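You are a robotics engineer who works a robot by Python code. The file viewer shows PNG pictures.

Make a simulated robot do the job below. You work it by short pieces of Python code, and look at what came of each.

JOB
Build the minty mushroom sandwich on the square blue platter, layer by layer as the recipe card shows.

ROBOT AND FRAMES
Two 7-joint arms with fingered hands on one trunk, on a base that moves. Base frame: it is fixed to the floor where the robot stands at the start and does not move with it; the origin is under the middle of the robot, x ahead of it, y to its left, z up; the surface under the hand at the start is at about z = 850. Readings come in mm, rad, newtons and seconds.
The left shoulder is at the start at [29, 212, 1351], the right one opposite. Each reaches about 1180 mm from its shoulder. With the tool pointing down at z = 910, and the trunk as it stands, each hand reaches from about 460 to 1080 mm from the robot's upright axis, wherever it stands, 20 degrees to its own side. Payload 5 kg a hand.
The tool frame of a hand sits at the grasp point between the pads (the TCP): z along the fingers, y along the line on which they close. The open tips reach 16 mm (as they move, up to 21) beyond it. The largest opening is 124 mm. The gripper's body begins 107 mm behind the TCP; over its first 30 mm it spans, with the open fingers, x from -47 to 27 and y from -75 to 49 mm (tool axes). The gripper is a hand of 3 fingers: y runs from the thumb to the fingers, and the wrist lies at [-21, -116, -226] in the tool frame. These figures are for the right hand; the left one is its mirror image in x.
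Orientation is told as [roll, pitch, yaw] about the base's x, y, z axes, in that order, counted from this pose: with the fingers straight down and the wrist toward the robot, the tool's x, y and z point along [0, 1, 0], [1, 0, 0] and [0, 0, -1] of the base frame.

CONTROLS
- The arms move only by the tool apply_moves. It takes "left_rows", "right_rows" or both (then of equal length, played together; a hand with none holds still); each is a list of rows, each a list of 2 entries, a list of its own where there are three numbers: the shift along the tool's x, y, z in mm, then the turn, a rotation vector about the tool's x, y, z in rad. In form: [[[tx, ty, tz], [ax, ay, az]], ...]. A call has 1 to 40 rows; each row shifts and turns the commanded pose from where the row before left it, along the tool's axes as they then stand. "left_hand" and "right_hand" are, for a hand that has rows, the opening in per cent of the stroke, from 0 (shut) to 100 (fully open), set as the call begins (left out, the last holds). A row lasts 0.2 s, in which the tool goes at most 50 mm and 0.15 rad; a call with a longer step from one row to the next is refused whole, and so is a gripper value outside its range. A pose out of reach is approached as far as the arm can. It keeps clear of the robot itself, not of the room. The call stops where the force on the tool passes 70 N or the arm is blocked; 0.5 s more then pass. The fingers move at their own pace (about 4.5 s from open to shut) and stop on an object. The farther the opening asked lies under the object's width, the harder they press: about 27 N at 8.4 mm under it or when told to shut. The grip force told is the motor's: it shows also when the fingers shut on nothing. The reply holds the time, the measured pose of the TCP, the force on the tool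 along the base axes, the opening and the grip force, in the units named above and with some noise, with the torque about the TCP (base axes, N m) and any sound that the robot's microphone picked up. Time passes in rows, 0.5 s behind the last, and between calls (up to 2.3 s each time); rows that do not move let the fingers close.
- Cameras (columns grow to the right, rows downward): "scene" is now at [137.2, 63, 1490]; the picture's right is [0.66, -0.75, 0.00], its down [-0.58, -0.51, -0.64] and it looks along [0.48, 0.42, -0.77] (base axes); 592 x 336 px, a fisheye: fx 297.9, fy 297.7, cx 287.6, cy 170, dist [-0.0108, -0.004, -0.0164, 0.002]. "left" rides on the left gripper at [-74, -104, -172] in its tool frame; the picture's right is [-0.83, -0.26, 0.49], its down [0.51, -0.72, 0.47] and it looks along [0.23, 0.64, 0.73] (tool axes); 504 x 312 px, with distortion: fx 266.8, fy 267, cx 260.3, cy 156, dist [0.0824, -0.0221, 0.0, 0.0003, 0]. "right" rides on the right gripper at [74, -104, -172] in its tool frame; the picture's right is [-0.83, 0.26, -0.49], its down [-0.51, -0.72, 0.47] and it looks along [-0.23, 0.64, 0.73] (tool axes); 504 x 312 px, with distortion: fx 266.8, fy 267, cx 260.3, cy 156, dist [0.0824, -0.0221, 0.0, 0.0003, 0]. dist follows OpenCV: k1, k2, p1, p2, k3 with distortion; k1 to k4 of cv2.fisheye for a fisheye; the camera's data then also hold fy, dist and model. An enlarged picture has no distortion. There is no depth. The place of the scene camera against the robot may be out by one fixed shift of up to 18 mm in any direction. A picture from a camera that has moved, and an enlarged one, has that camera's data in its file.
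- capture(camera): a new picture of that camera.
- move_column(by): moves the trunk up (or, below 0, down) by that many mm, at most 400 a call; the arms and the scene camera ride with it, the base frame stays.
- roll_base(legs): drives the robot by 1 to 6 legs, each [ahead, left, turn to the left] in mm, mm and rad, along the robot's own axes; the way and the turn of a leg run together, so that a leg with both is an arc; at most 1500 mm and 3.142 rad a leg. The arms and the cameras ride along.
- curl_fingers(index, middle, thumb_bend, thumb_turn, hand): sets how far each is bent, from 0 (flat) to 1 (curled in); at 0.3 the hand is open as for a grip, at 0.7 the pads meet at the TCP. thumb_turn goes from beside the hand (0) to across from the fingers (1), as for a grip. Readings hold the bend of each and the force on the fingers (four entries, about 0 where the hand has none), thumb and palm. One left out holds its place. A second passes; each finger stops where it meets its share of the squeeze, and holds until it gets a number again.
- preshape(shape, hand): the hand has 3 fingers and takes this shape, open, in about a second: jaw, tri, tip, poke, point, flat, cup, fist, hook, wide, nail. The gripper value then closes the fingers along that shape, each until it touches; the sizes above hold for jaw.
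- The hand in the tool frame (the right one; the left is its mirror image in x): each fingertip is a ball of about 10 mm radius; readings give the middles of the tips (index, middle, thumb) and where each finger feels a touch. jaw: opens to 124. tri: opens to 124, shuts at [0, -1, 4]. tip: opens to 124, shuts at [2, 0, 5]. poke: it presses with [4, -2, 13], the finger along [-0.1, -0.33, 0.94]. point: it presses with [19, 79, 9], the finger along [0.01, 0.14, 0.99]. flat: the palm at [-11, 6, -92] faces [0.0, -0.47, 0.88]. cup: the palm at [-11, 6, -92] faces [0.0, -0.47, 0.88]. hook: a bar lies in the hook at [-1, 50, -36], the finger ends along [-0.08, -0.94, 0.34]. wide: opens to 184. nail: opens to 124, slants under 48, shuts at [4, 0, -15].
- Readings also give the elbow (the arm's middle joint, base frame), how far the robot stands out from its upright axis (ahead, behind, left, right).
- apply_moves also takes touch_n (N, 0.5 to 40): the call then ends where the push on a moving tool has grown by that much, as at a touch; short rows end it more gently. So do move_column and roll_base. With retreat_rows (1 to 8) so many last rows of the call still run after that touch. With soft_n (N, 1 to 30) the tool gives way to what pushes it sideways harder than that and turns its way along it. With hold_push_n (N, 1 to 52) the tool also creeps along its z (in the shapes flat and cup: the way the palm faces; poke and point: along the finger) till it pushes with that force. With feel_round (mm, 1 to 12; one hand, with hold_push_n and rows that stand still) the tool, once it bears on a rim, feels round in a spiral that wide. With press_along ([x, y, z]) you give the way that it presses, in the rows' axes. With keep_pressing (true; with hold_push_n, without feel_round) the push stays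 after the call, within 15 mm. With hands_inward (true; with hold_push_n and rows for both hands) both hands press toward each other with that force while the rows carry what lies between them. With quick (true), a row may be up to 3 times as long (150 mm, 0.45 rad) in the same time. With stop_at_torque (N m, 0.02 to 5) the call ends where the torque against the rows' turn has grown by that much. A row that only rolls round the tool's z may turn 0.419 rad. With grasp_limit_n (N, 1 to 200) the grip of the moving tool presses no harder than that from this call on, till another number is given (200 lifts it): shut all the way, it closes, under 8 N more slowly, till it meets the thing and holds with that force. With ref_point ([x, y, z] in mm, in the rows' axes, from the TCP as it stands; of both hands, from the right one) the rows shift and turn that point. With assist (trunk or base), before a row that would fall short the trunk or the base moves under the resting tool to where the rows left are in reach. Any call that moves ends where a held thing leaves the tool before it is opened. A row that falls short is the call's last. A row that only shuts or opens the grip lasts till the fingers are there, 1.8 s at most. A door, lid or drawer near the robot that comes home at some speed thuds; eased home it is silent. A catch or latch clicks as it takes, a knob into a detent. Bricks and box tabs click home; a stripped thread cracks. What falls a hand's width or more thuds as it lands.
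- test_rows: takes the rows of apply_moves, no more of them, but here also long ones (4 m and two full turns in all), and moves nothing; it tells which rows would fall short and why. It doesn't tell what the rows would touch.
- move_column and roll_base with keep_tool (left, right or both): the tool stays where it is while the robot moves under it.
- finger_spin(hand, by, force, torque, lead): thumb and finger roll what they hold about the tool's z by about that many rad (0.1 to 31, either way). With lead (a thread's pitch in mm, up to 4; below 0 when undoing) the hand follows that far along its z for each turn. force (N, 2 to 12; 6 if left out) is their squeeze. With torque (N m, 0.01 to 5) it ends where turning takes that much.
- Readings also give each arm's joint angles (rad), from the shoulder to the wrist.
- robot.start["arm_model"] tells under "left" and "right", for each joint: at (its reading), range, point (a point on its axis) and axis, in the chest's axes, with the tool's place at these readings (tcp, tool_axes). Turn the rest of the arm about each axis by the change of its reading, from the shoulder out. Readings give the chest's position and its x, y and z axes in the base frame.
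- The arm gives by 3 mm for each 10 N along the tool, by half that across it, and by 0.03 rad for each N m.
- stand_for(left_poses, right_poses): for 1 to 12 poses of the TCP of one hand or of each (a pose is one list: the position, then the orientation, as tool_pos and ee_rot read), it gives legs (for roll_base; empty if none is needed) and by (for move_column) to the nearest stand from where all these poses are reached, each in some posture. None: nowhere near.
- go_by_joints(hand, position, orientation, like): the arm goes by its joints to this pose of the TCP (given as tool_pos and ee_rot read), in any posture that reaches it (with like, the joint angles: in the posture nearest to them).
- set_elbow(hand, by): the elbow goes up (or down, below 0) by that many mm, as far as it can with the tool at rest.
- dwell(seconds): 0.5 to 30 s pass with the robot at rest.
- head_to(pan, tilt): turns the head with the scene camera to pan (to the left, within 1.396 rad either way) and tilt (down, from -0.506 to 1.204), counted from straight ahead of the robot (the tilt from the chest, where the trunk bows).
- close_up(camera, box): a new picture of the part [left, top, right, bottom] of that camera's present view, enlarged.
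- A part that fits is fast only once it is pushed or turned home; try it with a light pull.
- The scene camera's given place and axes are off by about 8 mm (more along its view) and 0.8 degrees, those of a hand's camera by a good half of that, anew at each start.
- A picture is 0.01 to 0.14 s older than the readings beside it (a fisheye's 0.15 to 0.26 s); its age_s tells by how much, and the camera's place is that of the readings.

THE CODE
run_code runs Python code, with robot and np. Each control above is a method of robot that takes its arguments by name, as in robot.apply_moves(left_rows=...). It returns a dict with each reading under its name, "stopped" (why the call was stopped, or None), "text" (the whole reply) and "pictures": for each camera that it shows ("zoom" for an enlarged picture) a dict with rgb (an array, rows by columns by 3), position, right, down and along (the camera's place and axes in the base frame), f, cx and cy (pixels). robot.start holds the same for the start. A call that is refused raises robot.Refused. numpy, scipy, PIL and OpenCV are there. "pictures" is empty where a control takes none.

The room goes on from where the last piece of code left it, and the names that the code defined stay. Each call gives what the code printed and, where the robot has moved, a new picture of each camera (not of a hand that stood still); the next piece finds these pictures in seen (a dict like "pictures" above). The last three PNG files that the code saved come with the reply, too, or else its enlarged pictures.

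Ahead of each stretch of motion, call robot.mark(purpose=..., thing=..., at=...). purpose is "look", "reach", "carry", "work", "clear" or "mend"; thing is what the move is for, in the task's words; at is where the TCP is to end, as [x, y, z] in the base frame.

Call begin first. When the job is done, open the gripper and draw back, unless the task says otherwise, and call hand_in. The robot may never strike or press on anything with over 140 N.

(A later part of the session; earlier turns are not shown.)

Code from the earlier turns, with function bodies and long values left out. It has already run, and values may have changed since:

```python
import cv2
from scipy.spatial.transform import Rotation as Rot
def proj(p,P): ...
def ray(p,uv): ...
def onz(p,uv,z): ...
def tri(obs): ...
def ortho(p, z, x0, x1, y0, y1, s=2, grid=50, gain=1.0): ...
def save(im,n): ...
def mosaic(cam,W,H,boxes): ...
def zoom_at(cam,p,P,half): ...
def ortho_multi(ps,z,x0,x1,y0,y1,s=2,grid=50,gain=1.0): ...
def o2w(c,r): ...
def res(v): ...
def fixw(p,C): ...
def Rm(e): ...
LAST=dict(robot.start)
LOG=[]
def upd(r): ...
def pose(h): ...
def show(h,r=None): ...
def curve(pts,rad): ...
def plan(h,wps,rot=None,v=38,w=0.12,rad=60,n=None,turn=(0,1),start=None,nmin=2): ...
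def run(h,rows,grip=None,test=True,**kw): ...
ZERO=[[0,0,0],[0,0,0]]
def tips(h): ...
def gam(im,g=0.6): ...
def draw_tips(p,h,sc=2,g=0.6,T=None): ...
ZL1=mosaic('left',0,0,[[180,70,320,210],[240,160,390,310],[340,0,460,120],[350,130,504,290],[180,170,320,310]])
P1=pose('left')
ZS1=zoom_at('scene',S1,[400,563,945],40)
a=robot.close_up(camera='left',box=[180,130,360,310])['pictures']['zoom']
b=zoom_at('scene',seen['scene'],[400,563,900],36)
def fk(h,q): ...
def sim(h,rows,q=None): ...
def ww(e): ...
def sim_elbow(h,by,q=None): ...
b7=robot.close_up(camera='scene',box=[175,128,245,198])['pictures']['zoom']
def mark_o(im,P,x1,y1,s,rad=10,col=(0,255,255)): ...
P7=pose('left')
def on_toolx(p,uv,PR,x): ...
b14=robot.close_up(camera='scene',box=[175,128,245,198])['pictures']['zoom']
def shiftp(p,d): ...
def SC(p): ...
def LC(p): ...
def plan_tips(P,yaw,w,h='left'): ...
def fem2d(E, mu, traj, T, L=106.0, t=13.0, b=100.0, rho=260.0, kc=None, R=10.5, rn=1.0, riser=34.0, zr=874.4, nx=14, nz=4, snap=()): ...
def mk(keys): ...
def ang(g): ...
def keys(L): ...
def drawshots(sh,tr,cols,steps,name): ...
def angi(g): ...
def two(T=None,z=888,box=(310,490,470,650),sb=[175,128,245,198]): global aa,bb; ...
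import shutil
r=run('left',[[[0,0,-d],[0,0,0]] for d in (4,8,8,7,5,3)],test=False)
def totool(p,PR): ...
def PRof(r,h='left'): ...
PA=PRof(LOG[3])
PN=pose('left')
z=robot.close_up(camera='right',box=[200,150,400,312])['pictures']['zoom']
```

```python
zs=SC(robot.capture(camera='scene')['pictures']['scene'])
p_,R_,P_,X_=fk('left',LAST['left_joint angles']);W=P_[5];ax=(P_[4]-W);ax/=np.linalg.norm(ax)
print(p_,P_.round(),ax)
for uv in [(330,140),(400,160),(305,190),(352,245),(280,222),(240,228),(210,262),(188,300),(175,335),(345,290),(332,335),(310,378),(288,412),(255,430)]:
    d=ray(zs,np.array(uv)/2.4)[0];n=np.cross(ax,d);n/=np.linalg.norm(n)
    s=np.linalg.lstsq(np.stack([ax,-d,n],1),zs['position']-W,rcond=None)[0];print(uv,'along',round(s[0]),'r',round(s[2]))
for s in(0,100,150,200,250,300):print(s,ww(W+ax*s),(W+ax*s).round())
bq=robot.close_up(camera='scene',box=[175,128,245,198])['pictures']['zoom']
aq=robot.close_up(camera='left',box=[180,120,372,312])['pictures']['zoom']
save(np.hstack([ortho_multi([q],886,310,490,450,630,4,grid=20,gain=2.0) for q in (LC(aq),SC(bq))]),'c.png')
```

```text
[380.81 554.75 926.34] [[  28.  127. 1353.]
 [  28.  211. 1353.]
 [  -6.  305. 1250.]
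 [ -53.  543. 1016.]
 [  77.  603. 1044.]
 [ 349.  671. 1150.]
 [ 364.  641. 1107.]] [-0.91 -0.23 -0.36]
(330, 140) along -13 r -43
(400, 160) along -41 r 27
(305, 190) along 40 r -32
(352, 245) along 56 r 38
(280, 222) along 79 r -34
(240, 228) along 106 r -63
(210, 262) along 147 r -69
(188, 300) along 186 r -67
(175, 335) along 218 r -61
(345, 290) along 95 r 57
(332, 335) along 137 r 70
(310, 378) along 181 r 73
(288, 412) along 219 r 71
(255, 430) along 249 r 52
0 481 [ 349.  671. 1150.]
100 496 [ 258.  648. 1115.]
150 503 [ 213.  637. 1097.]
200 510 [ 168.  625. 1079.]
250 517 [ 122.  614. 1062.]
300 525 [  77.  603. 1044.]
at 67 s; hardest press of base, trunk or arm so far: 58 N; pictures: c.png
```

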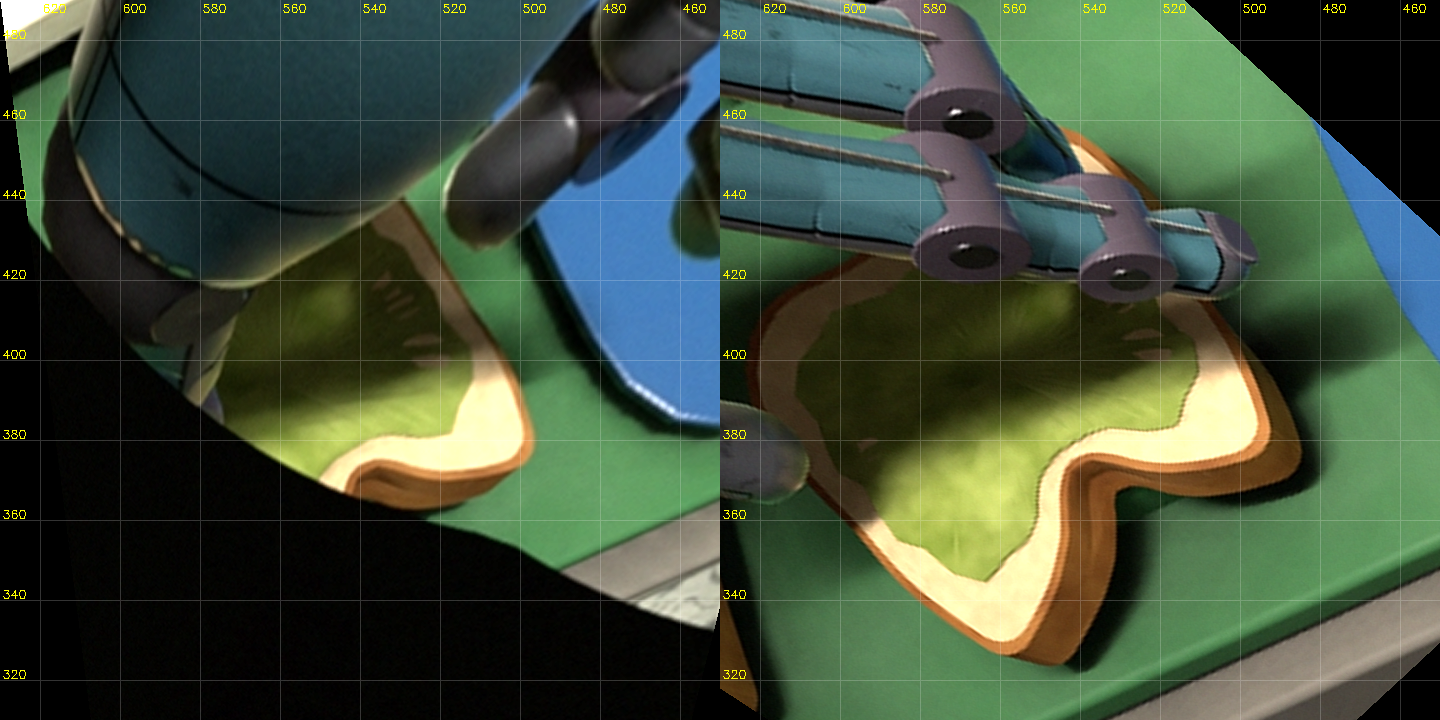

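```python
def fem2(E,mu,traj,T,L=104.,t=13.,b=100.,rho=260.,R=10.5,rn=0.7,blocks=((14,90,874.4),),zr=874.4,nx=28,nz=4):
    E=np.array(E,float)[:,None]*1e-3;mu=np.array(mu,float)[:,None];B=len(E)
    X=np.array([[i*L/nx,zr+j*t/nz] for i in range(nx+1) for j in range(nz+1)]);N=len(X)
    idx=lambda i,j:i*(nz+1)+j;tr=[]
    for i in range(nx):
        for j in range(nz):
            a,b_,c,d=idx(i,j),idx(i+1,j),idx(i+1,j+1),idx(i,j+1)
            tr+=[[a,b_,c],[a,c,d]] if (i+j)%2 else [[a,b_,d],[b_,c,d]]
    tr=np.array(tr);Dm=np.stack([X[tr[:,1]]-X[tr[:,0]],X[tr[:,2]]-X[tr[:,0]]],-1);A=np.abs(np.linalg.det(Dm))/2;Di=np.linalg.inv(Dm)
    G=np.zeros((2,len(tr),N))
    for k in range(2):
        for e,(i0,i1,i2) in enumerate(tr): G[k,e,i1]+=Di[e,0,k];G[k,e,i2]+=Di[e,1,k];G[k,e,i0]-=Di[e,0,k]+Di[e,1,k]
    xc=X[tr].mean(1)[:,0];wd=np.minimum(b*0.9,16+2.0*xc);V=A*wd
    m=np.zeros(N);np.add.at(m,tr.ravel(),np.repeat(A/3,3));m*=b*rho*1e-12
    x=np.tile(X[:,0],(B,1));z=np.tile(X[:,1],(B,1));vx=0*x;vz=0*x;dt=1.3e-4
    sh=E/2.4;la=E*0.25;kc=0.6;ts=[0*x,0*x];tr_=0*x;shots=[];Gx,Gz=G;GxT=Gx.T.copy();GzT=Gz.T.copy()
    n=int(T/dt);TR=traj(np.arange(n+1)*dt)
    for s in range(n):
        cur=TR[s];cv=(TR[s+1]-TR[s])/dt
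        a=x@GxT;bb=x@GzT;c=z@GxT;d=z@GzT
        th1=a+d;th2=c-bb;r=np.hypot(th1,th2);co=th1/r;si=th2/r;k=la*(r-2)-2*sh
        J=np.clip(a*d-bb*c,0.08,1);pv=sh*0.35*(1-1/J)
        fx=-((2*sh*a+k*co+pv*d)*V)@Gx-((2*sh*bb-k*si-pv*c)*V)@Gz;fz=-((2*sh*c+k*si-pv*bb)*V)@Gx-((2*sh*d+k*co+pv*a)*V)@Gz-m*9810
        for f in range(2):
            cx,cz,an=cur[f];ax,az=np.sin(an),np.cos(an);dx=x-cx;dz=z-cz;l=np.maximum(dx*ax+dz*az,0);ex=dx-l*ax;ez=dz-l*az;dd=np.hypot(ex,ez);nx_,nz_=ex/dd,ez/dd
            fn=kc*np.maximum(R+rn-dd,0);ux=vx-cv[f,0]-cv[f,2]*dz;uz=vz-cv[f,1]+cv[f,2]*dx
            ts[f]=np.clip(ts[f]-kc*(ux*nz_-uz*nx_)*dt,-mu*fn,mu*fn);fx+=fn*nx_+ts[f]*nz_;fz+=fn*nz_-ts[f]*nx_
        h=np.full_like(x,861.5)
        for x0,x1,zz in blocks:h=np.where((x>x0)&(x<x1)&(z>zz-4),zz,h)
        fr=kc*np.maximum(h-z,0);tr_=np.clip(tr_-kc*vx*dt,-0.6*fr,0.6*fr);fz+=fr;fx+=tr_
        vx=(vx+fx/m*dt)*(1-25*dt);vz=(vz+fz/m*dt)*(1-25*dt);x=x+vx*dt;z=z+vz*dt
        if s%int(0.1/dt)==0: shots.append((x.copy(),z.copy(),cur))
    return shots,tr
def slant(g): return np.interp(g,[0,35,62,100,124],[30,30,28,6,-13])
def mk2(K):
    K=np.array(K,float)
    def f(t):
        s,z,tau,g=[np.interp(t,K[:,0],K[:,i]) for i in(1,2,3,4)];ta=np.radians(tau)
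        return np.stack([np.stack([s,z,-np.radians(slant(g)+tau)],1),np.stack([s+(g+21)*np.cos(ta),z+(g+21)*np.sin(ta),np.radians(angi(g)-tau)],1)],1)
    return f
def draw2(sh,tr,cols,steps,name,blocks=((14,90,874.4),),x0=-45,Wm=165,Hm=150):
    S=1.6;W=int(Wm*S);H=int(Hm*S);im=np.full((H*len(cols),W*len(steps),3),255,np.uint8)
    for r_,c in enumerate(cols):
        for k,s in enumerate(steps):
            x,z,cur=sh[min(s,len(sh)-1)];f=lambda a,b:(int(k*W+(a-x0)*S),int(r_*H+H-(b-858)*S))
            for a0,a1,zz in blocks:cv2.rectangle(im,f(a0,zz),f(a1,861.5),(80,160,80),-1)
            for t_ in tr: cv2.polylines(im,[np.array([f(x[c,i],z[c,i]) for i in t_])],True,(180,120,40),1)
            for q in cur:
                cv2.circle(im,f(q[0],q[1]),int(10.5*S),(0,0,200),1);cv2.line(im,f(q[0],q[1]),f(q[0]+25*np.sin(q[2]),q[1]+25*np.cos(q[2])),(0,0,200),1)
    save(im,name)
Es=[4,4,4,8,8,8,15,15,15];mus=[.6,1,1.8]*3
K1=[[0,-15,873.5,12,124],[.2,-15,873.5,12,124],[.5,-6,873.5,12,124],[1.0,-1.8,877.8,16,93],[1.5,4.3,886.6,22,62],[2.2,11,897.7,30,5],[2.4,11,897.7,30,5],[3.4,30,985,30,5],[3.6,30,985,30,5]]
K2=[[0,-15,873.5,12,124],[.2,-15,873.5,12,124],[.5,-5,873.5,12,124],[1.0,1,875,20,93],[1.5,8,884,32,62],[2.2,16,892,40,5],[2.4,16,892,40,5],[3.4,30,985,40,5],[3.6,30,985,40,5]]
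for n,K in(('a',K1),('b',K2)):
    sh,tr2=fem2(Es,mus,mk2(K),3.6);print(n,sh[-1][1].max(1).round());draw2(sh,tr2,[2,4,7],[5,10,15,20,23,29,35],n+'.png')
```

```text
a [1002. 1002. 1002. 1000. 1000. 1000. 1001. 1002. 1003.]
b [1003. 1003. 1003. 1004. 1003. 1003. 1006. 1006. 1006.]
at 67 s; hardest press of base, trunk or arm so far: 58 N; pictures: a.png, b.png
```

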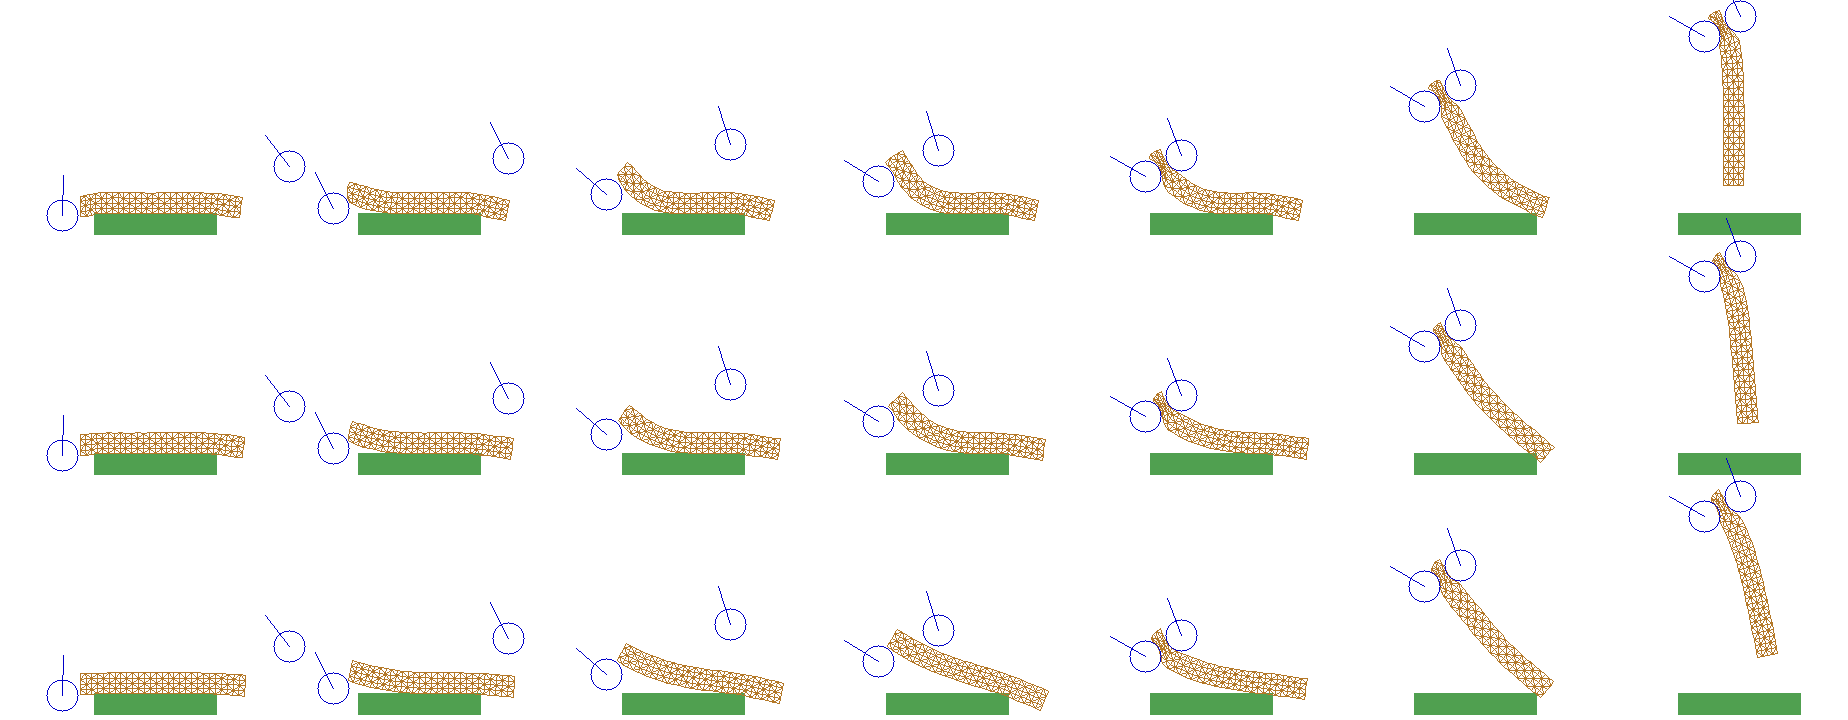

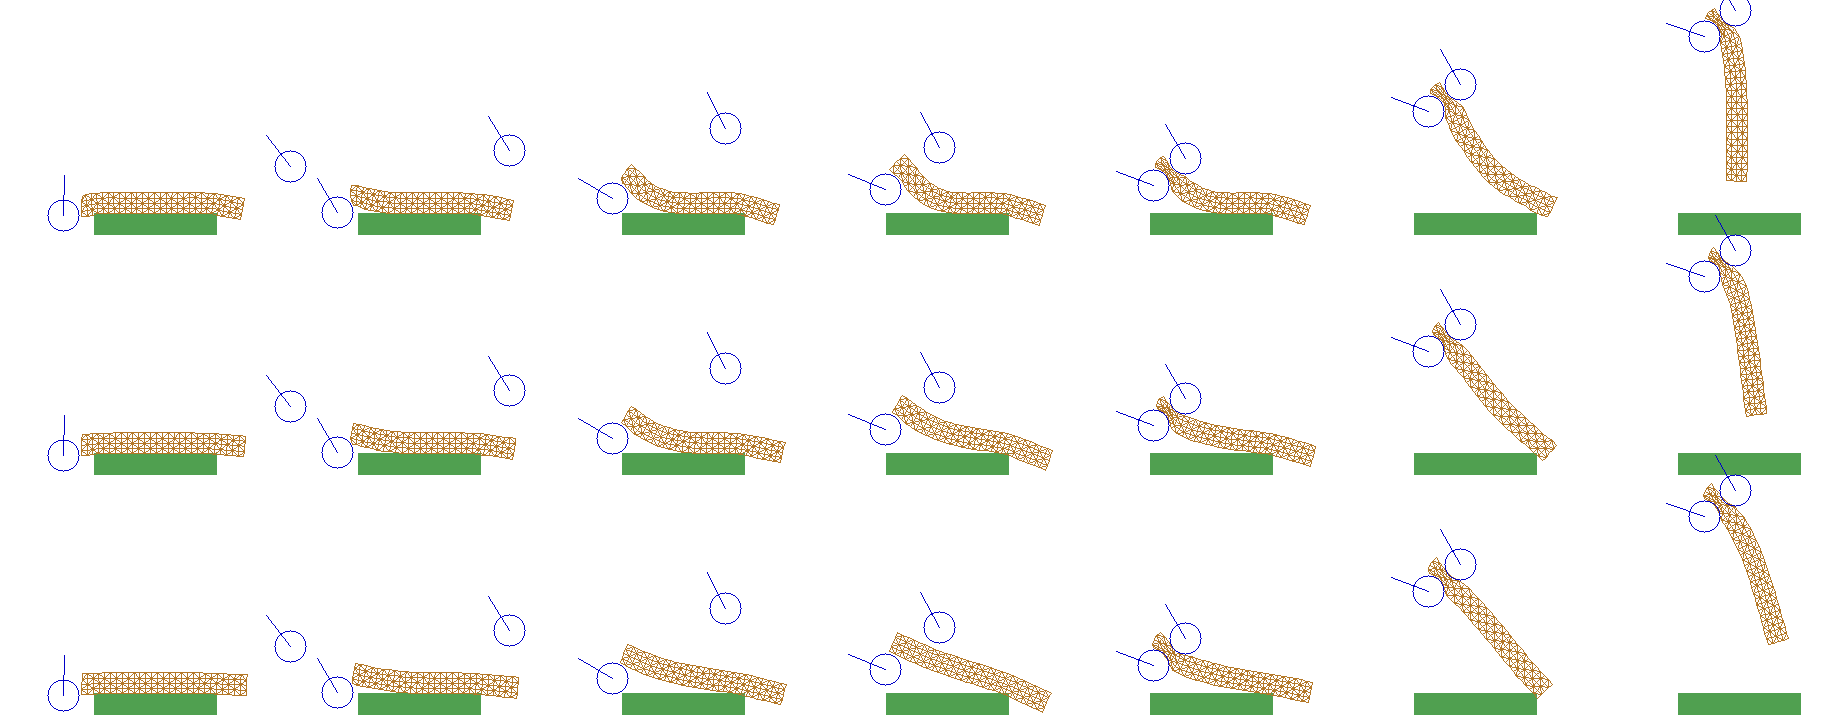

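```python
def uw(P): P=np.asarray(P);return P[...,0]*0.9205+P[...,1]*0.391,-P[...,0]*0.391+P[...,1]*0.9205
def armpts(h,q):
    p,R,P,X=fk(h,q);return np.array([P[3],P[4],(P[4]+P[5])/2,P[5]])
def check(h,rows,q=None,verbose=True):
    o=sim(h,rows,q);A=np.array([armpts(h,a) for a,e in o]);u,w=uw(A)
    if verbose: print(h,len(rows),'rows; max w elbow/fore/mid/wrist',w.max(0).round(),'end w',w[-1].round(),'min y',A[...,1].min(0).round(),'min z',A[...,2].min(0).round(),'max u',u.max(0).round(),'\n   end q',o[-1][0],'max|q6|',max(abs(a[5]) for a,e in o).round(2),'elbow',o[-1][1].round())
    return o[-1][0]
def thumb_tool(g): return np.array([0,-(g/2+10.4),np.interp(g,[0,100,124],[4.3,4,2.2])])
def edge_pose(E,yaw,s,z,tau,g):
    rot=[0,-np.radians(tau),np.radians(yaw)];d=np.array([np.cos(rot[2]),np.sin(rot[2])])
    return np.r_[np.array(E)+s*d,z]-Rm(rot)@thumb_tool(g),rot
EM=(416,514.3);YM=121
pa,ra=edge_pose(EM,YM,-18,915,12,124);print(pa)
Lr=plan('left',[[392,545,960],[430,660,1090]],[0,0,np.radians(45)],w=0.145,turn=(0,0.85));ql=check('left',Lr)
print([ww(e) for q,e in sim('left',Lr)])
Rr=plan('right',[[560,330,1080],pa+[15,-25,55],pa],ra,w=0.13,rad=150);q=check('right',Rr)
st=(pa,Rm(ra));allr=list(Rr)
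for P_,r_ in [edge_pose(EM,YM,-5,873.5,12,124),edge_pose(EM,YM,16,894,40,5),edge_pose((527,360),113,0,885,40,5)]:
    rr_=plan('right',[P_],r_,start=st);q=check('right',rr_,q);st=(P_,Rm(r_));allr+=rr_
print(robot.test_rows(left_rows=Lr)['text'])
print(robot.stand_for(right_poses=[list(map(float,np.r_[edge_pose(E_,Y_,*k)])) for E_,Y_ in((EM,YM),((352,646),108)) for k in((-18,915,12,124),(-5,873.5,12,124),(16,894,40,5))])['text'])
```

```text
[389.03 559.18 932.2 ]
left 22 rows; max w elbow/fore/mid/wrist [520. 524. 502. 481.] end w [484. 477. 447. 417.] min y [500. 548. 563. 573.] min z [ 976. 1044. 1099. 1153.] max u [234. 348. 444. 582.] 
   end q [ 0.15  0.7   0.75  2.18  0.49 -1.86  0.46] max|q6| 1.86 elbow [  26.  537. 1001.]
[520, 518, 516, 513, 509, 505, 501, 496, 492, 487, 482, 479, 476, 474, 472, 472, 473, 474, 477, 481, 483, 484]
right 19 rows; max w elbow/fore/mid/wrist [-162.  -54.   77.  207.] end w [-162.  -54.   77.  207.] min y [-364. -231.  -86.   59.] min z [1146. 1128. 1128. 1129.] max u [389. 475. 545. 619.] 
   end q [ 1.3  -0.38 -1.51  1.09  1.65 -0.93 -0.86] max|q6| 1.66 elbow [ 407.   -3. 1146.]
right 2 rows; max w elbow/fore/mid/wrist [-140.  -36.   92.  220.] end w [-140.  -36.   92.  220.] min y [  5. 140. 289. 438.] min z [1129. 1102. 1095. 1087.] max u [368. 466. 542. 618.] 
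   end q [ 1.24 -0.41 -1.53  1.01  1.65 -0.91 -0.93] max|q6| 0.92 elbow [ 388.   13. 1129.]
right 7 rows; max w elbow/fore/mid/wrist [-145.  -42.   85.  213.] end w [-187. -104.    0.  105.] min y [-55.  67. 206. 344.] min z [1035. 1005. 1005. 1004.] max u [360. 459. 539. 633.] 
   end q [ 1.   -0.26 -1.25  1.04  1.94 -0.96 -1.41] max|q6| 0.96 elbow [ 351.  -55. 1035.]
right 8 rows; max w elbow/fore/mid/wrist [-195. -112.   -8.   96.] end w [-328. -269. -185. -101.] min y [-198.  -92.   34.  159.] min z [1019.  993.  994.  995.] max u [301. 417. 526. 646.] 
   end q [ 1.    0.04 -1.13  1.22  1.99 -1.   -1.41] max|q6| 1.0 elbow [ 373. -198. 1019.]
every row is in reach
left fingertips at the last pose, as now bent (base frame): [[491.0, 710.0, 1089.0], [447.0, 701.0, 1085.0], [401.0, 632.0, 1086.0]]
legs: [[75.0, 150.0, 0.0]]
by: 0.0
at 67 s; hardest press of base, trunk or arm so far: 58 N; pictures: scene
```

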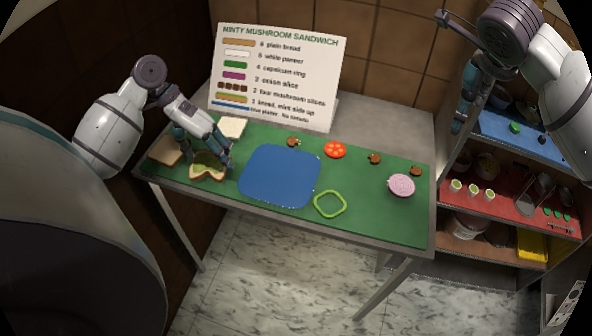

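```python
def camgap(h,q):
    p,R,P,X=fk(h,q);c=p+R@np.array([-74 if h=='left' else 74,-104,-172]);a=P[4]-P[5];a/=np.linalg.norm(a);s=(c-P[5])@a
    return round(s),round(np.linalg.norm(c-P[5]-s*a))
for L_ in LOG[5:]: print(L_['t'],camgap('left',L_['left_joint angles']),[l for l in L_['text'].split('\n') if 'leant' in l or 'touched' in l])
print([camgap('left',q) for q,e in sim('left',Lr)])
print([camgap('right',q) for q,e in sim('right',allr)])
n=len(allr)
t=robot.test_rows(right_rows=allr,left_rows=plan('left',[[392,545,960],[430,660,1090]],[0,0,np.radians(45)],n=19,turn=(0,0.85))+[ZERO]*(n-19));print(t['text'])
z=robot.close_up(camera='scene',box=[115,60,185,130])['pictures']['zoom'];save(draw_tips(z,'left',sc=1.6,g=0.5,T=[]),'a.png')
```

```text
24.3 (0, 110) []
28.7 (103, 38) []
33.8 (102, 40) []
36.9 (102, 40) []
38.4 (103, 39) []
40.4 (103, 39) []
43.9 (103, 39) []
49.3 (103, 38) []
50.8 (103, 39) []
52.9 (103, 37) []
54.8 (99, 47) []
56.5 (99, 47) []
57.6 (99, 48) []
60.0 (102, 40) []
60.7 (102, 40) []
63.2 (103, 39) []
67.1 (104, 36) ['the left forearm leant on something, up to 64 N']
[(103, 37), (102, 41), (99, 47), (96, 54), (91, 62), (85, 70), (77, 78), (69, 86), (59, 93), (49, 99), (38, 103), (28, 106), (19, 108), (10, 110), (3, 110), (-2, 110), (-6, 110), (-9, 110), (-8, 110), (-7, 110), (-7, 110), (-6, 110)]
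[(-81, 74), (-82, 73), (-82, 73), (-82, 73), (-80, 75), (-77, 78), (-73, 82), (-68, 86), (-62, 91), (-55, 95), (-47, 100), (-37, 103), (-27, 107), (-16, 109), (-3, 110), (11, 109), (26, 107), (37, 104), (40, 102), (40, 102), (41, 102), (41, 102), (41, 102), (43, 101), (45, 100), (48, 99), (50, 98), (51, 97), (51, 97), (51, 97), (52, 97), (52, 97), (53, 96), (54, 96), (55, 95), (55, 95)]
every row is in reach
left fingertips at the last pose, as now bent (base frame): [[491.0, 710.0, 1089.0], [448.0, 702.0, 1085.0], [401.0, 632.0, 1086.0]]
right fingertips at the last pose, as now bent (base frame): [[493.0, 416.0, 939.0], [516.0, 427.0, 939.0], [545.0, 317.0, 849.0]]
at 67 s; hardest press of base, trunk or arm so far: 58 N; pictures: scene, a.png
```

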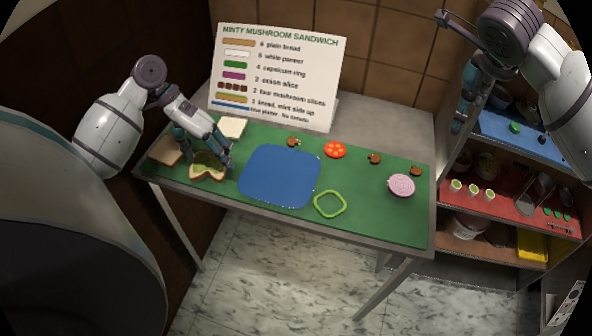

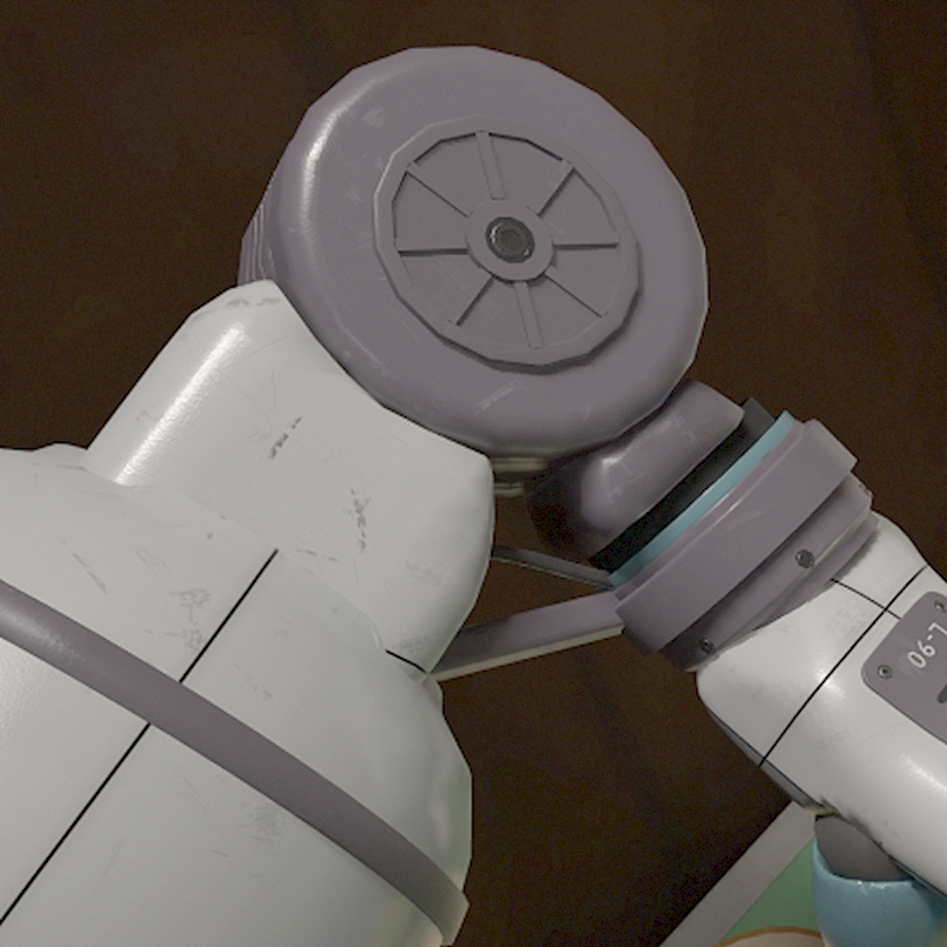

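```python
Lr=plan('left',[[402,530,965],[500,650,1110]],[0,0,np.radians(45)],n=22,turn=(0,0.85));check('left',Lr)
print([ww(e) for q,e in sim('left',Lr)],max(np.linalg.norm(r_[1]) for r_ in Lr))
Rr=plan('right',[[560,330,1080],pa+[15,-25,55],pa],ra,w=0.13,rad=150)
Rr=[ZERO]*9+Rr;Lr=Lr+[ZERO]*(len(Rr)-len(Lr))
t=robot.test_rows(left_rows=Lr,right_rows=Rr);print(t['text'])
assert 'every row is in reach' in t['text'] and max([ww(e) for q,e in sim('left',Lr)][8:])<490
robot.mark(purpose='mend',thing='bread with mint side up',at=[float(v) for v in pa])
r=upd(robot.apply_moves(left_rows=Lr,right_rows=Rr,left_hand=50));LOG.append(r);show('left');show('right');print(r['text'][-420:])
```

```text
left 22 rows; max w elbow/fore/mid/wrist [520. 524. 502. 480.] end w [480. 462. 421. 380.] min y [515. 557. 561. 562.] min z [ 985. 1044. 1099. 1153.] max u [298. 412. 505. 599.] 
   end q [ 0.32  0.77  0.56  2.08  0.46 -1.87  0.53] max|q6| 1.87 elbow [  86.  558. 1027.]
[520, 517, 514, 510, 507, 503, 499, 495, 491, 487, 484, 480, 478, 476, 474, 473, 473, 473, 476, 478, 480, 480] 0.14037879283164445
every row is in reach
left fingertips at the last pose, as now bent (base frame): [[561.0, 700.0, 1109.0], [517.0, 692.0, 1105.0], [471.0, 622.0, 1106.0]]
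right fingertips at the last pose, as now bent (base frame): [[344.0, 615.0, 943.0], [365.0, 629.0, 942.0], [424.0, 499.0, 915.0]]
Traceback (most recent call last):
  File "code47", line 7, in <module>
    assert 'every row is in reach' in t['text'] and max([ww(e) for q,e in sim('left',Lr)][8:])<490
           ^^^^^^^^^^^^^^^^^^^^^^^^^^^^^^^^^^^^^^^^^^^^^^^^^^^^^^^^^^^^^^^^^^^^^^^^^^^^^^^^^^^^^^^
AssertionError
at 67 s; hardest press of base, trunk or arm so far: 58 N; pictures: scene
```

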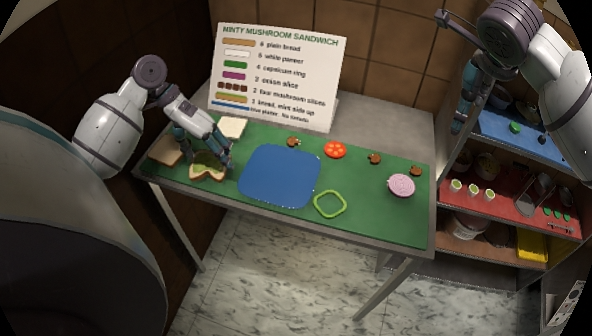

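```python
from scipy.interpolate import PchipInterpolator,CubicHermiteSpline
def keyplan(h,keys_,start=None):
    s0=start if start is not None else np.r_[LAST[h+'_tool_pos'],LAST[h+'_ee_rot']]
    T=np.array([0]+[k[0] for k in keys_],float);Y=np.array([s0]+[np.r_[k[1],k[2]] for k in keys_])
    D=PchipInterpolator(T,Y).derivative()(T);D[0]=0.4*(Y[1]-Y[0])/(T[1]-T[0]);D[-1]=0.3*(Y[-1]-Y[-2])/(T[-1]-T[-2])
    return rows_of(CubicHermiteSpline(T,Y,D)(np.arange(int(T[-1])+1)))
def rows_of(Q):
    Rs=[Rm(q[3:]) for q in Q]
    return [[[float(x) for x in Rs[i].T@(Q[i+1][:3]-Q[i][:3])],[float(x) for x in Rot.from_matrix(Rs[i].T@Rs[i+1]).as_rotvec()]] for i in range(len(Q)-1)]
def lim(rows): return round(max(np.linalg.norm(r_[0]) for r_ in rows),1),round(max(np.linalg.norm(r_[1]) for r_ in rows),3)
def Y_(d,t=0): return [0,-np.radians(t),np.radians(d)]
Lr=keyplan('left',[(5,[397,535,930],Y_(-32)),(13,[425,545,955],Y_(30)),(21,[500,650,1100],Y_(55))]);check('left',Lr)
wl=[ww(e) for q,e in sim('left',Lr)];print(wl,lim(Lr))
Rr=plan('right',[[560,330,1080],pa+[15,-25,55],pa],ra,w=0.13,rad=150)
Rr=[ZERO]*11+Rr;Lr=Lr+[ZERO]*(len(Rr)-len(Lr))
t=robot.test_rows(left_rows=Lr,right_rows=Rr);print(t['text'])
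if 'every row is in reach' in t['text'] and max(wl[8:])<470 and lim(Lr)[1]<0.15:
    robot.mark(purpose='mend',thing='bread with mint side up',at=[float(v) for v in pa])
    r=upd(robot.apply_moves(left_rows=Lr,right_rows=Rr,left_hand=50));LOG.append(r);show('left');show('right');print(r['text'][-420:])
```

```text
left 21 rows; max w elbow/fore/mid/wrist [516. 521. 499. 478.] end w [402. 399. 380. 360.] min y [402. 451. 478. 504.] min z [ 916.  985. 1080. 1151.] max u [325. 433. 519. 605.] 
   end q [ 0.45  0.6   0.56  2.08  0.16 -1.98  0.46] max|q6| 1.98 elbow [142. 497. 985.]
[516, 509, 501, 491, 481, 471, 459, 445, 430, 415, 401, 389, 381, 376, 376, 379, 384, 390, 395, 399, 402] (np.float64(32.3), np.float64(0.155))
every row is in reach
left fingertips at the last pose, as now bent (base frame): [[552.0, 710.0, 1099.0], [510.0, 694.0, 1095.0], [476.0, 617.0, 1096.0]]
right fingertips at the last pose, as now bent (base frame): [[344.0, 615.0, 943.0], [365.0, 629.0, 942.0], [424.0, 499.0, 915.0]]
at 67 s; hardest press of base, trunk or arm so far: 58 N; pictures: scene
```

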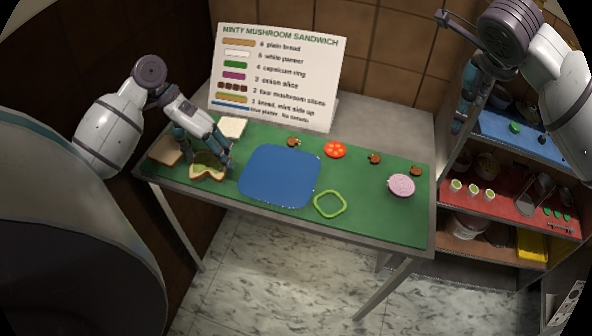

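```python
Lr=keyplan('left',[(5,[397,535,930],Y_(-33)),(14,[425,545,955],Y_(30,2)),(22,[505,655,1110],Y_(50,8))]);check('left',Lr)
wl=[ww(e) for q,e in sim('left',Lr)];print(wl,lim(Lr))
Rr=plan('right',[[560,330,1080],pa+[15,-25,55],pa],ra,w=0.13,rad=150)
Rr=[ZERO]*11+Rr;Lr=Lr+[ZERO]*(len(Rr)-len(Lr))
t=robot.test_rows(left_rows=Lr,right_rows=Rr);print(t['text'])
if 'every row is in reach' in t['text'] and max(wl[8:])<470 and lim(Lr)[1]<0.15:
    robot.mark(purpose='mend',thing='bread with mint side up',at=[float(v) for v in pa])
    r=upd(robot.apply_moves(left_rows=Lr,right_rows=Rr,left_hand=50));LOG.append(r);show('left');show('right');print(r['text'][-420:])
```

```text
left 22 rows; max w elbow/fore/mid/wrist [516. 521. 499. 478.] end w [399. 397. 378. 359.] min y [391. 442. 471. 500.] min z [ 911.  981. 1077. 1151.] max u [306. 413. 497. 581.] 
   end q [ 0.41  0.57  0.59  2.14  0.16 -1.84  0.39] max|q6| 1.84 elbow [125. 487. 973.]
[516, 510, 501, 492, 483, 473, 462, 449, 435, 420, 405, 392, 381, 372, 368, 369, 373, 379, 385, 392, 397, 399] (np.float64(34.6), np.float64(0.142))
every row is in reach
left fingertips at the last pose, as now bent (base frame): [[561.0, 710.0, 1120.0], [519.0, 698.0, 1111.0], [479.0, 626.0, 1101.0]]
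right fingertips at the last pose, as now bent (base frame): [[344.0, 615.0, 943.0], [365.0, 629.0, 942.0], [424.0, 499.0, 915.0]]
t 73.6 stopped None {'tool_pos': [506.8, 656.6, 1108.6], 'ee_rot': [-0.002, -0.138, 0.873], 'force': [0.0, 0.4, -1.3], 'ft_torque': [0.01, -0.01, 0.01], 'gripper_width': 62.4, 'grasp_force': 0.1, 'shape': 'jaw', 'bend': [0.5, 0.5, 0.5, 1.0], 'finger forces': [0.0, 0.0, 0.0, 0.1, 0.0, 0.0], 'fingertips': [[-7.3, 40.9, 4.9], [15.8, 40.7, 5.1], [0.3, -41.9, 4.4]], 'joint angles': [0.403, 0.581, 0.586, 2.136, 0.168, -1.838, 0.405], 'elbow': [123.2, 490.4, 975.2], 'mean force': [-0.11, -0.07, 0.37], 'touch': [None, None, [-1.6, -43.3, 4.2]]} []
  elbow w 403
t 73.6 stopped None {'tool_pos': [390.0, 562.2, 930.2], 'ee_rot': [-0.002, -0.208, 2.113], 'force': [-0.1, -0.2, -0.3], 'ft_torque': [0.01, -0.03, 0.0], 'gripper_width': 123.8, 'grasp_force': 0.0, 'shape': 'jaw', 'bend': [0.3, 0.3, 0.3, 0.97], 'finger forces': [0.0, 0.0, 0.0, 0.0, 0.1, 0.0], 'fingertips': [[8.6, 70.6, 4.0], [-16.0, 71.3, 4.2], [-0.3, -72.2, 2.4]], 'joint angles': [1.299, -0.384, -1.503, 1.082, 1.649, -0.935, -0.869], 'elbow': [409.3, -0.1, 1146.5], 'mean force': [-0.36, -0.11, 0.01]} []
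l's z of: [3.142, -0.524]
right joints allow a turn about the tool's z of: [0.873, 0.0]
trunk travel left (down, up): [-535.0, 29.0]
robot x, y, heading: [-2.8, -2.6, 0.002]
stands out: [581.0, 260.0, 734.0, 297.0]
chest position: [7.9, -0.6, 1355.7]
chest axes: [[0.973, 0.0, -0.2308], [0.0, 1.0, 0.0], [0.2308, 0.0, 0.973]]
head pan, tilt: [0.726, 0.88]
hardest press of base, trunk or arm so far: 58 N
stops so far: 1
at 74 s; hardest press of base, trunk or arm so far: 58 N; pictures: scene, right, left
```

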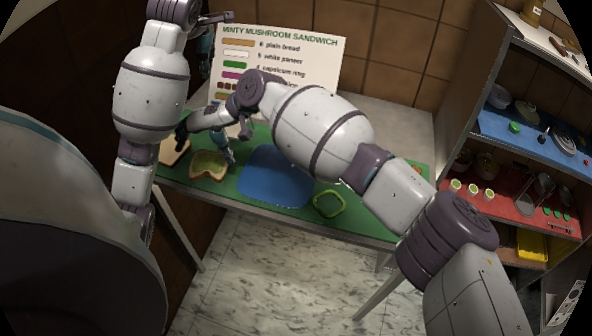

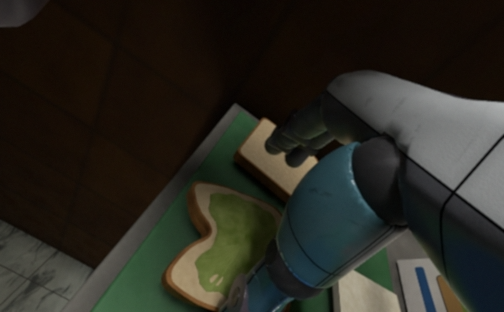

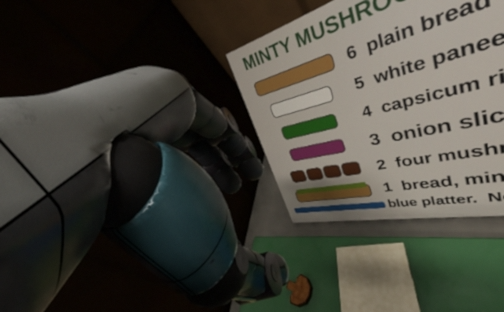

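```python
def upd(r):
    for k in list(LAST):
        if k.endswith('touch') or k.endswith('mean force'): del LAST[k]
    LAST.update({k:v for k,v in r.items() if k!='pictures'})
    for l in r['text'].split('\n'):
        if 'leant' in l or 'sound' in l or 'heard' in l or 'thud' in l: print('!!',l)
    return r
bq=robot.close_up(camera='scene',box=[165,112,245,192])['pictures']['zoom']
aq=robot.close_up(camera='right',box=[140,112,340,312])['pictures']['zoom']
RQ1=(aq,pose('right'))
save(np.hstack([mark_o(ortho_multi([q],886,270,490,470,700,3.5,grid=20,gain=2.0),tips('right'),490,700,3.5) for q in (aq,SC(bq))]),'c.png')
save(draw_tips(SC(bq),'right',sc=1.8),'b.png');save(draw_tips(aq,'right',sc=2.4),'a.png');print(tips('right'))
```

```text
[[346.57 617.65 940.85]
 [367.27 630.96 940.85]
 [426.46 502.27 912.94]]
at 74 s; hardest press of base, trunk or arm so far: 58 N; pictures: c.png, b.png, a.png
```

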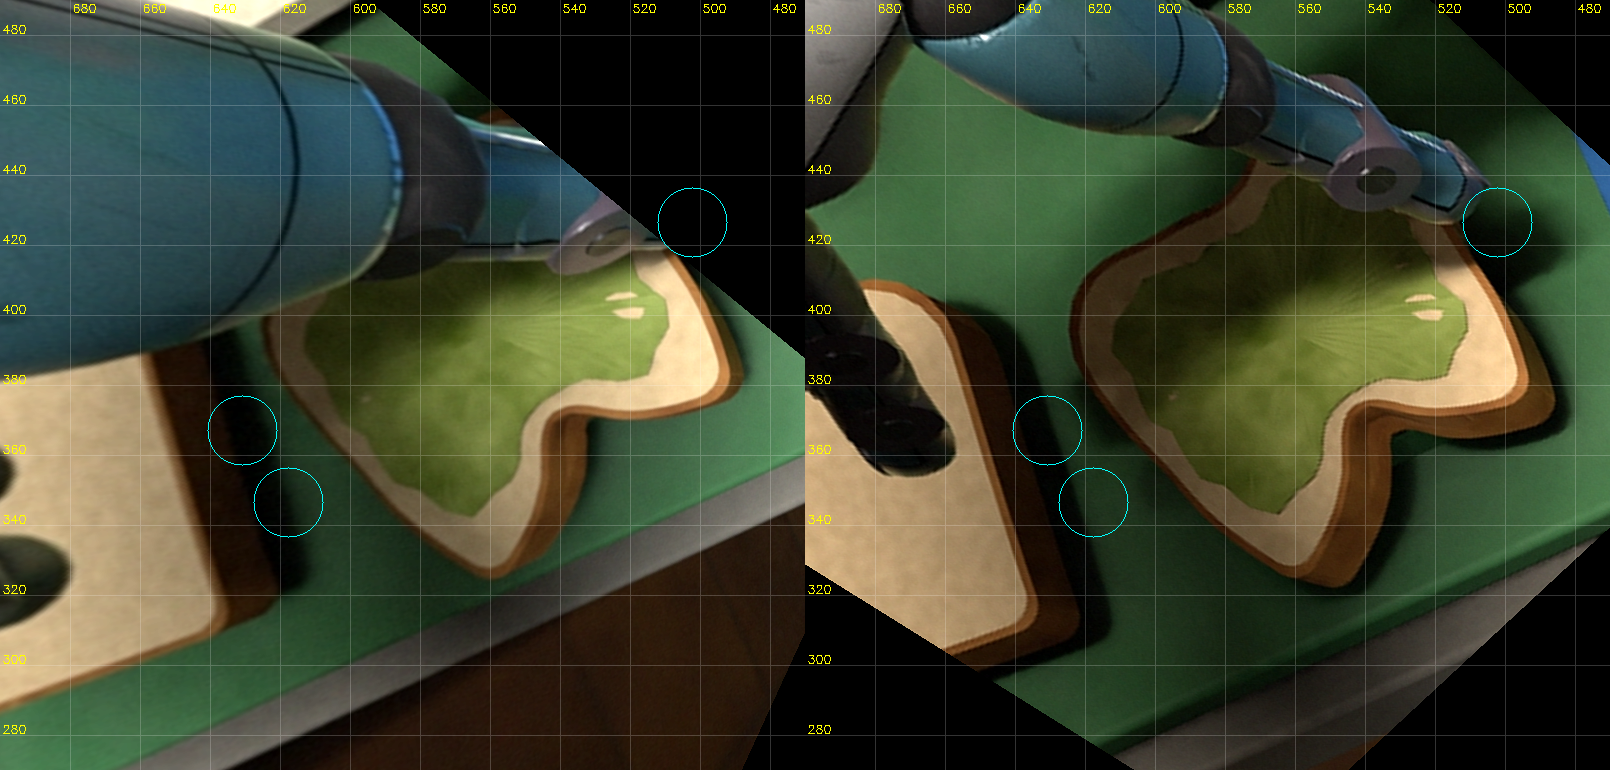

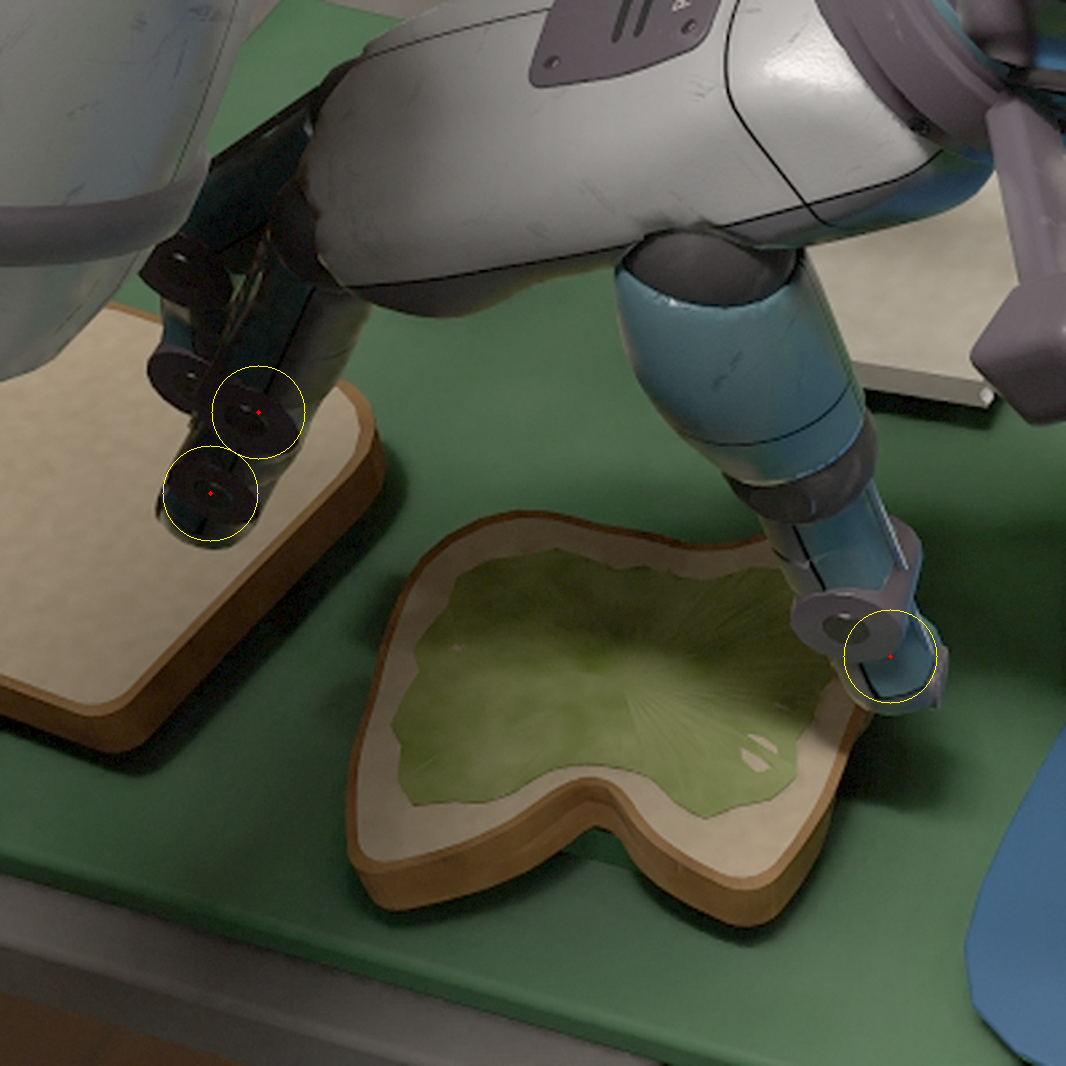

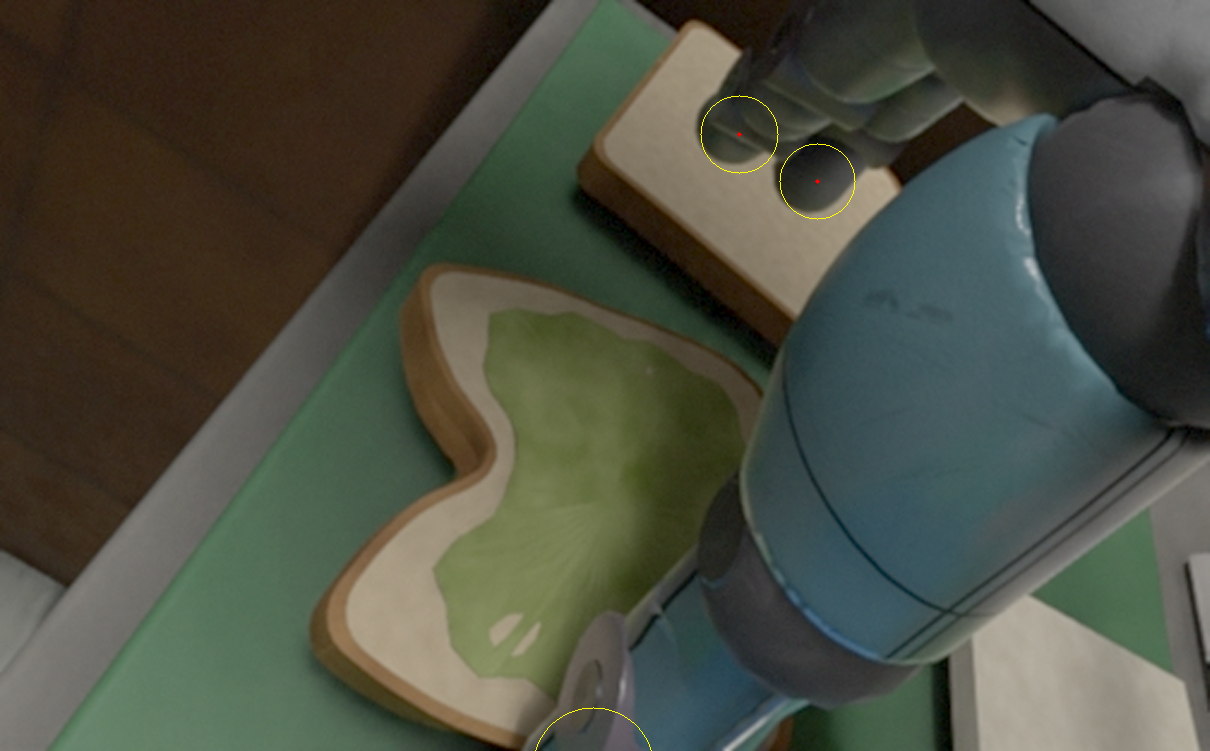

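```python
EM=(417,512.5)
def ekeys(E,yaw,K): return [(k[0],)+edge_pose(E,yaw,*k[1:]) for k in K]
def elin(h,E,yaw,K):
    K=np.array(K,float);Q=[np.r_[edge_pose(E,yaw,*[np.interp(i,K[:,0],K[:,j]) for j in(1,2,3,4)])] for i in range(int(K[-1,0])+1)]
    return rows_of(Q)
def look_r(sb=[165,112,245,192],hb=[140,112,340,312],name='a.png'):
    global aa,bb
    bb=robot.close_up(camera='scene',box=sb)['pictures']['zoom'];aa=robot.close_up(camera='right',box=hb)['pictures']['zoom']
    A=draw_tips(aa,'right',sc=2.4,T=[]);B=cv2.resize(gam(bb['rgb']),(A.shape[0],A.shape[0]),interpolation=cv2.INTER_CUBIC)
    save(np.hstack([B,A[:,200:1010]]),name)
robot.mark(purpose='mend',thing='bread with mint side up',at=[404,535,899])
r=run('right',keyplan('right',ekeys(EM,YM,[(3,-17,888,13,124),(6,-14,874,13,124),(9,-6,873.8,13,124)])));print(tips('right'))
look_r(name='b.png')
r=run('right',elin('right',EM,YM,[(0,-6,873.8,13,124),(6,0,876,21,93)]),grip=75);print(tips('right'))
look_r()
```

```text
t 75.8 stopped None {'tool_pos': [381.8, 563.9, 895.0], 'ee_rot': [0.003, -0.222, 2.112], 'force': [0.1, -0.2, 0.2], 'ft_torque': [0.0, -0.03, 0.0], 'gripper_width': 123.9, 'grasp_force': 0.1, 'shape': 'jaw', 'bend': [0.3, 0.3, 0.3, 0.97], 'finger forces': [0.0, 0.0, 0.1, 0.0, 0.1, 0.0], 'fingertips': [[8.6, 70.6, 4.0], [-16.0, 71.3, 4.2], [-0.3, -72.2, 2.4]], 'joint angles': [1.244, -0.393, -1.524, 1.035, 1.655, -0.908, -0.932], 'elbow': [391.9, 5.6, 1125.6]} []
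[[338.49 619.24 906.67]
 [359.19 632.55 906.56]
 [418.06 504.14 876.76]]
t 77.5 stopped None {'tool_pos': [388.4, 553.7, 902.3], 'ee_rot': [-0.003, -0.363, 2.112], 'force': [0.1, -0.6, 0.3], 'ft_torque': [-0.01, 0.01, -0.01], 'gripper_width': 91.0, 'grasp_force': 0.1, 'shape': 'jaw', 'bend': [0.4, 0.4, 0.41, 0.99], 'finger forces': [0.1, 0.0, 0.1, 0.0, 0.0, 0.1], 'fingertips': [[7.9, 55.7, 4.3], [-15.2, 56.1, 5.5], [-0.4, -57.4, 2.7]], 'joint angles': [1.223, -0.325, -1.497, 1.084, 1.787, -0.852, -1.054], 'elbow': [399.5, -26.2, 1108.6]} []
[[354.02 595.58 918.04]
 [373.43 608.15 917.12]
 [415.9  508.74 879.4 ]]
at 77 s; hardest press of base, trunk or arm so far: 58 N; pictures: scene, right, b.png, a.png
```

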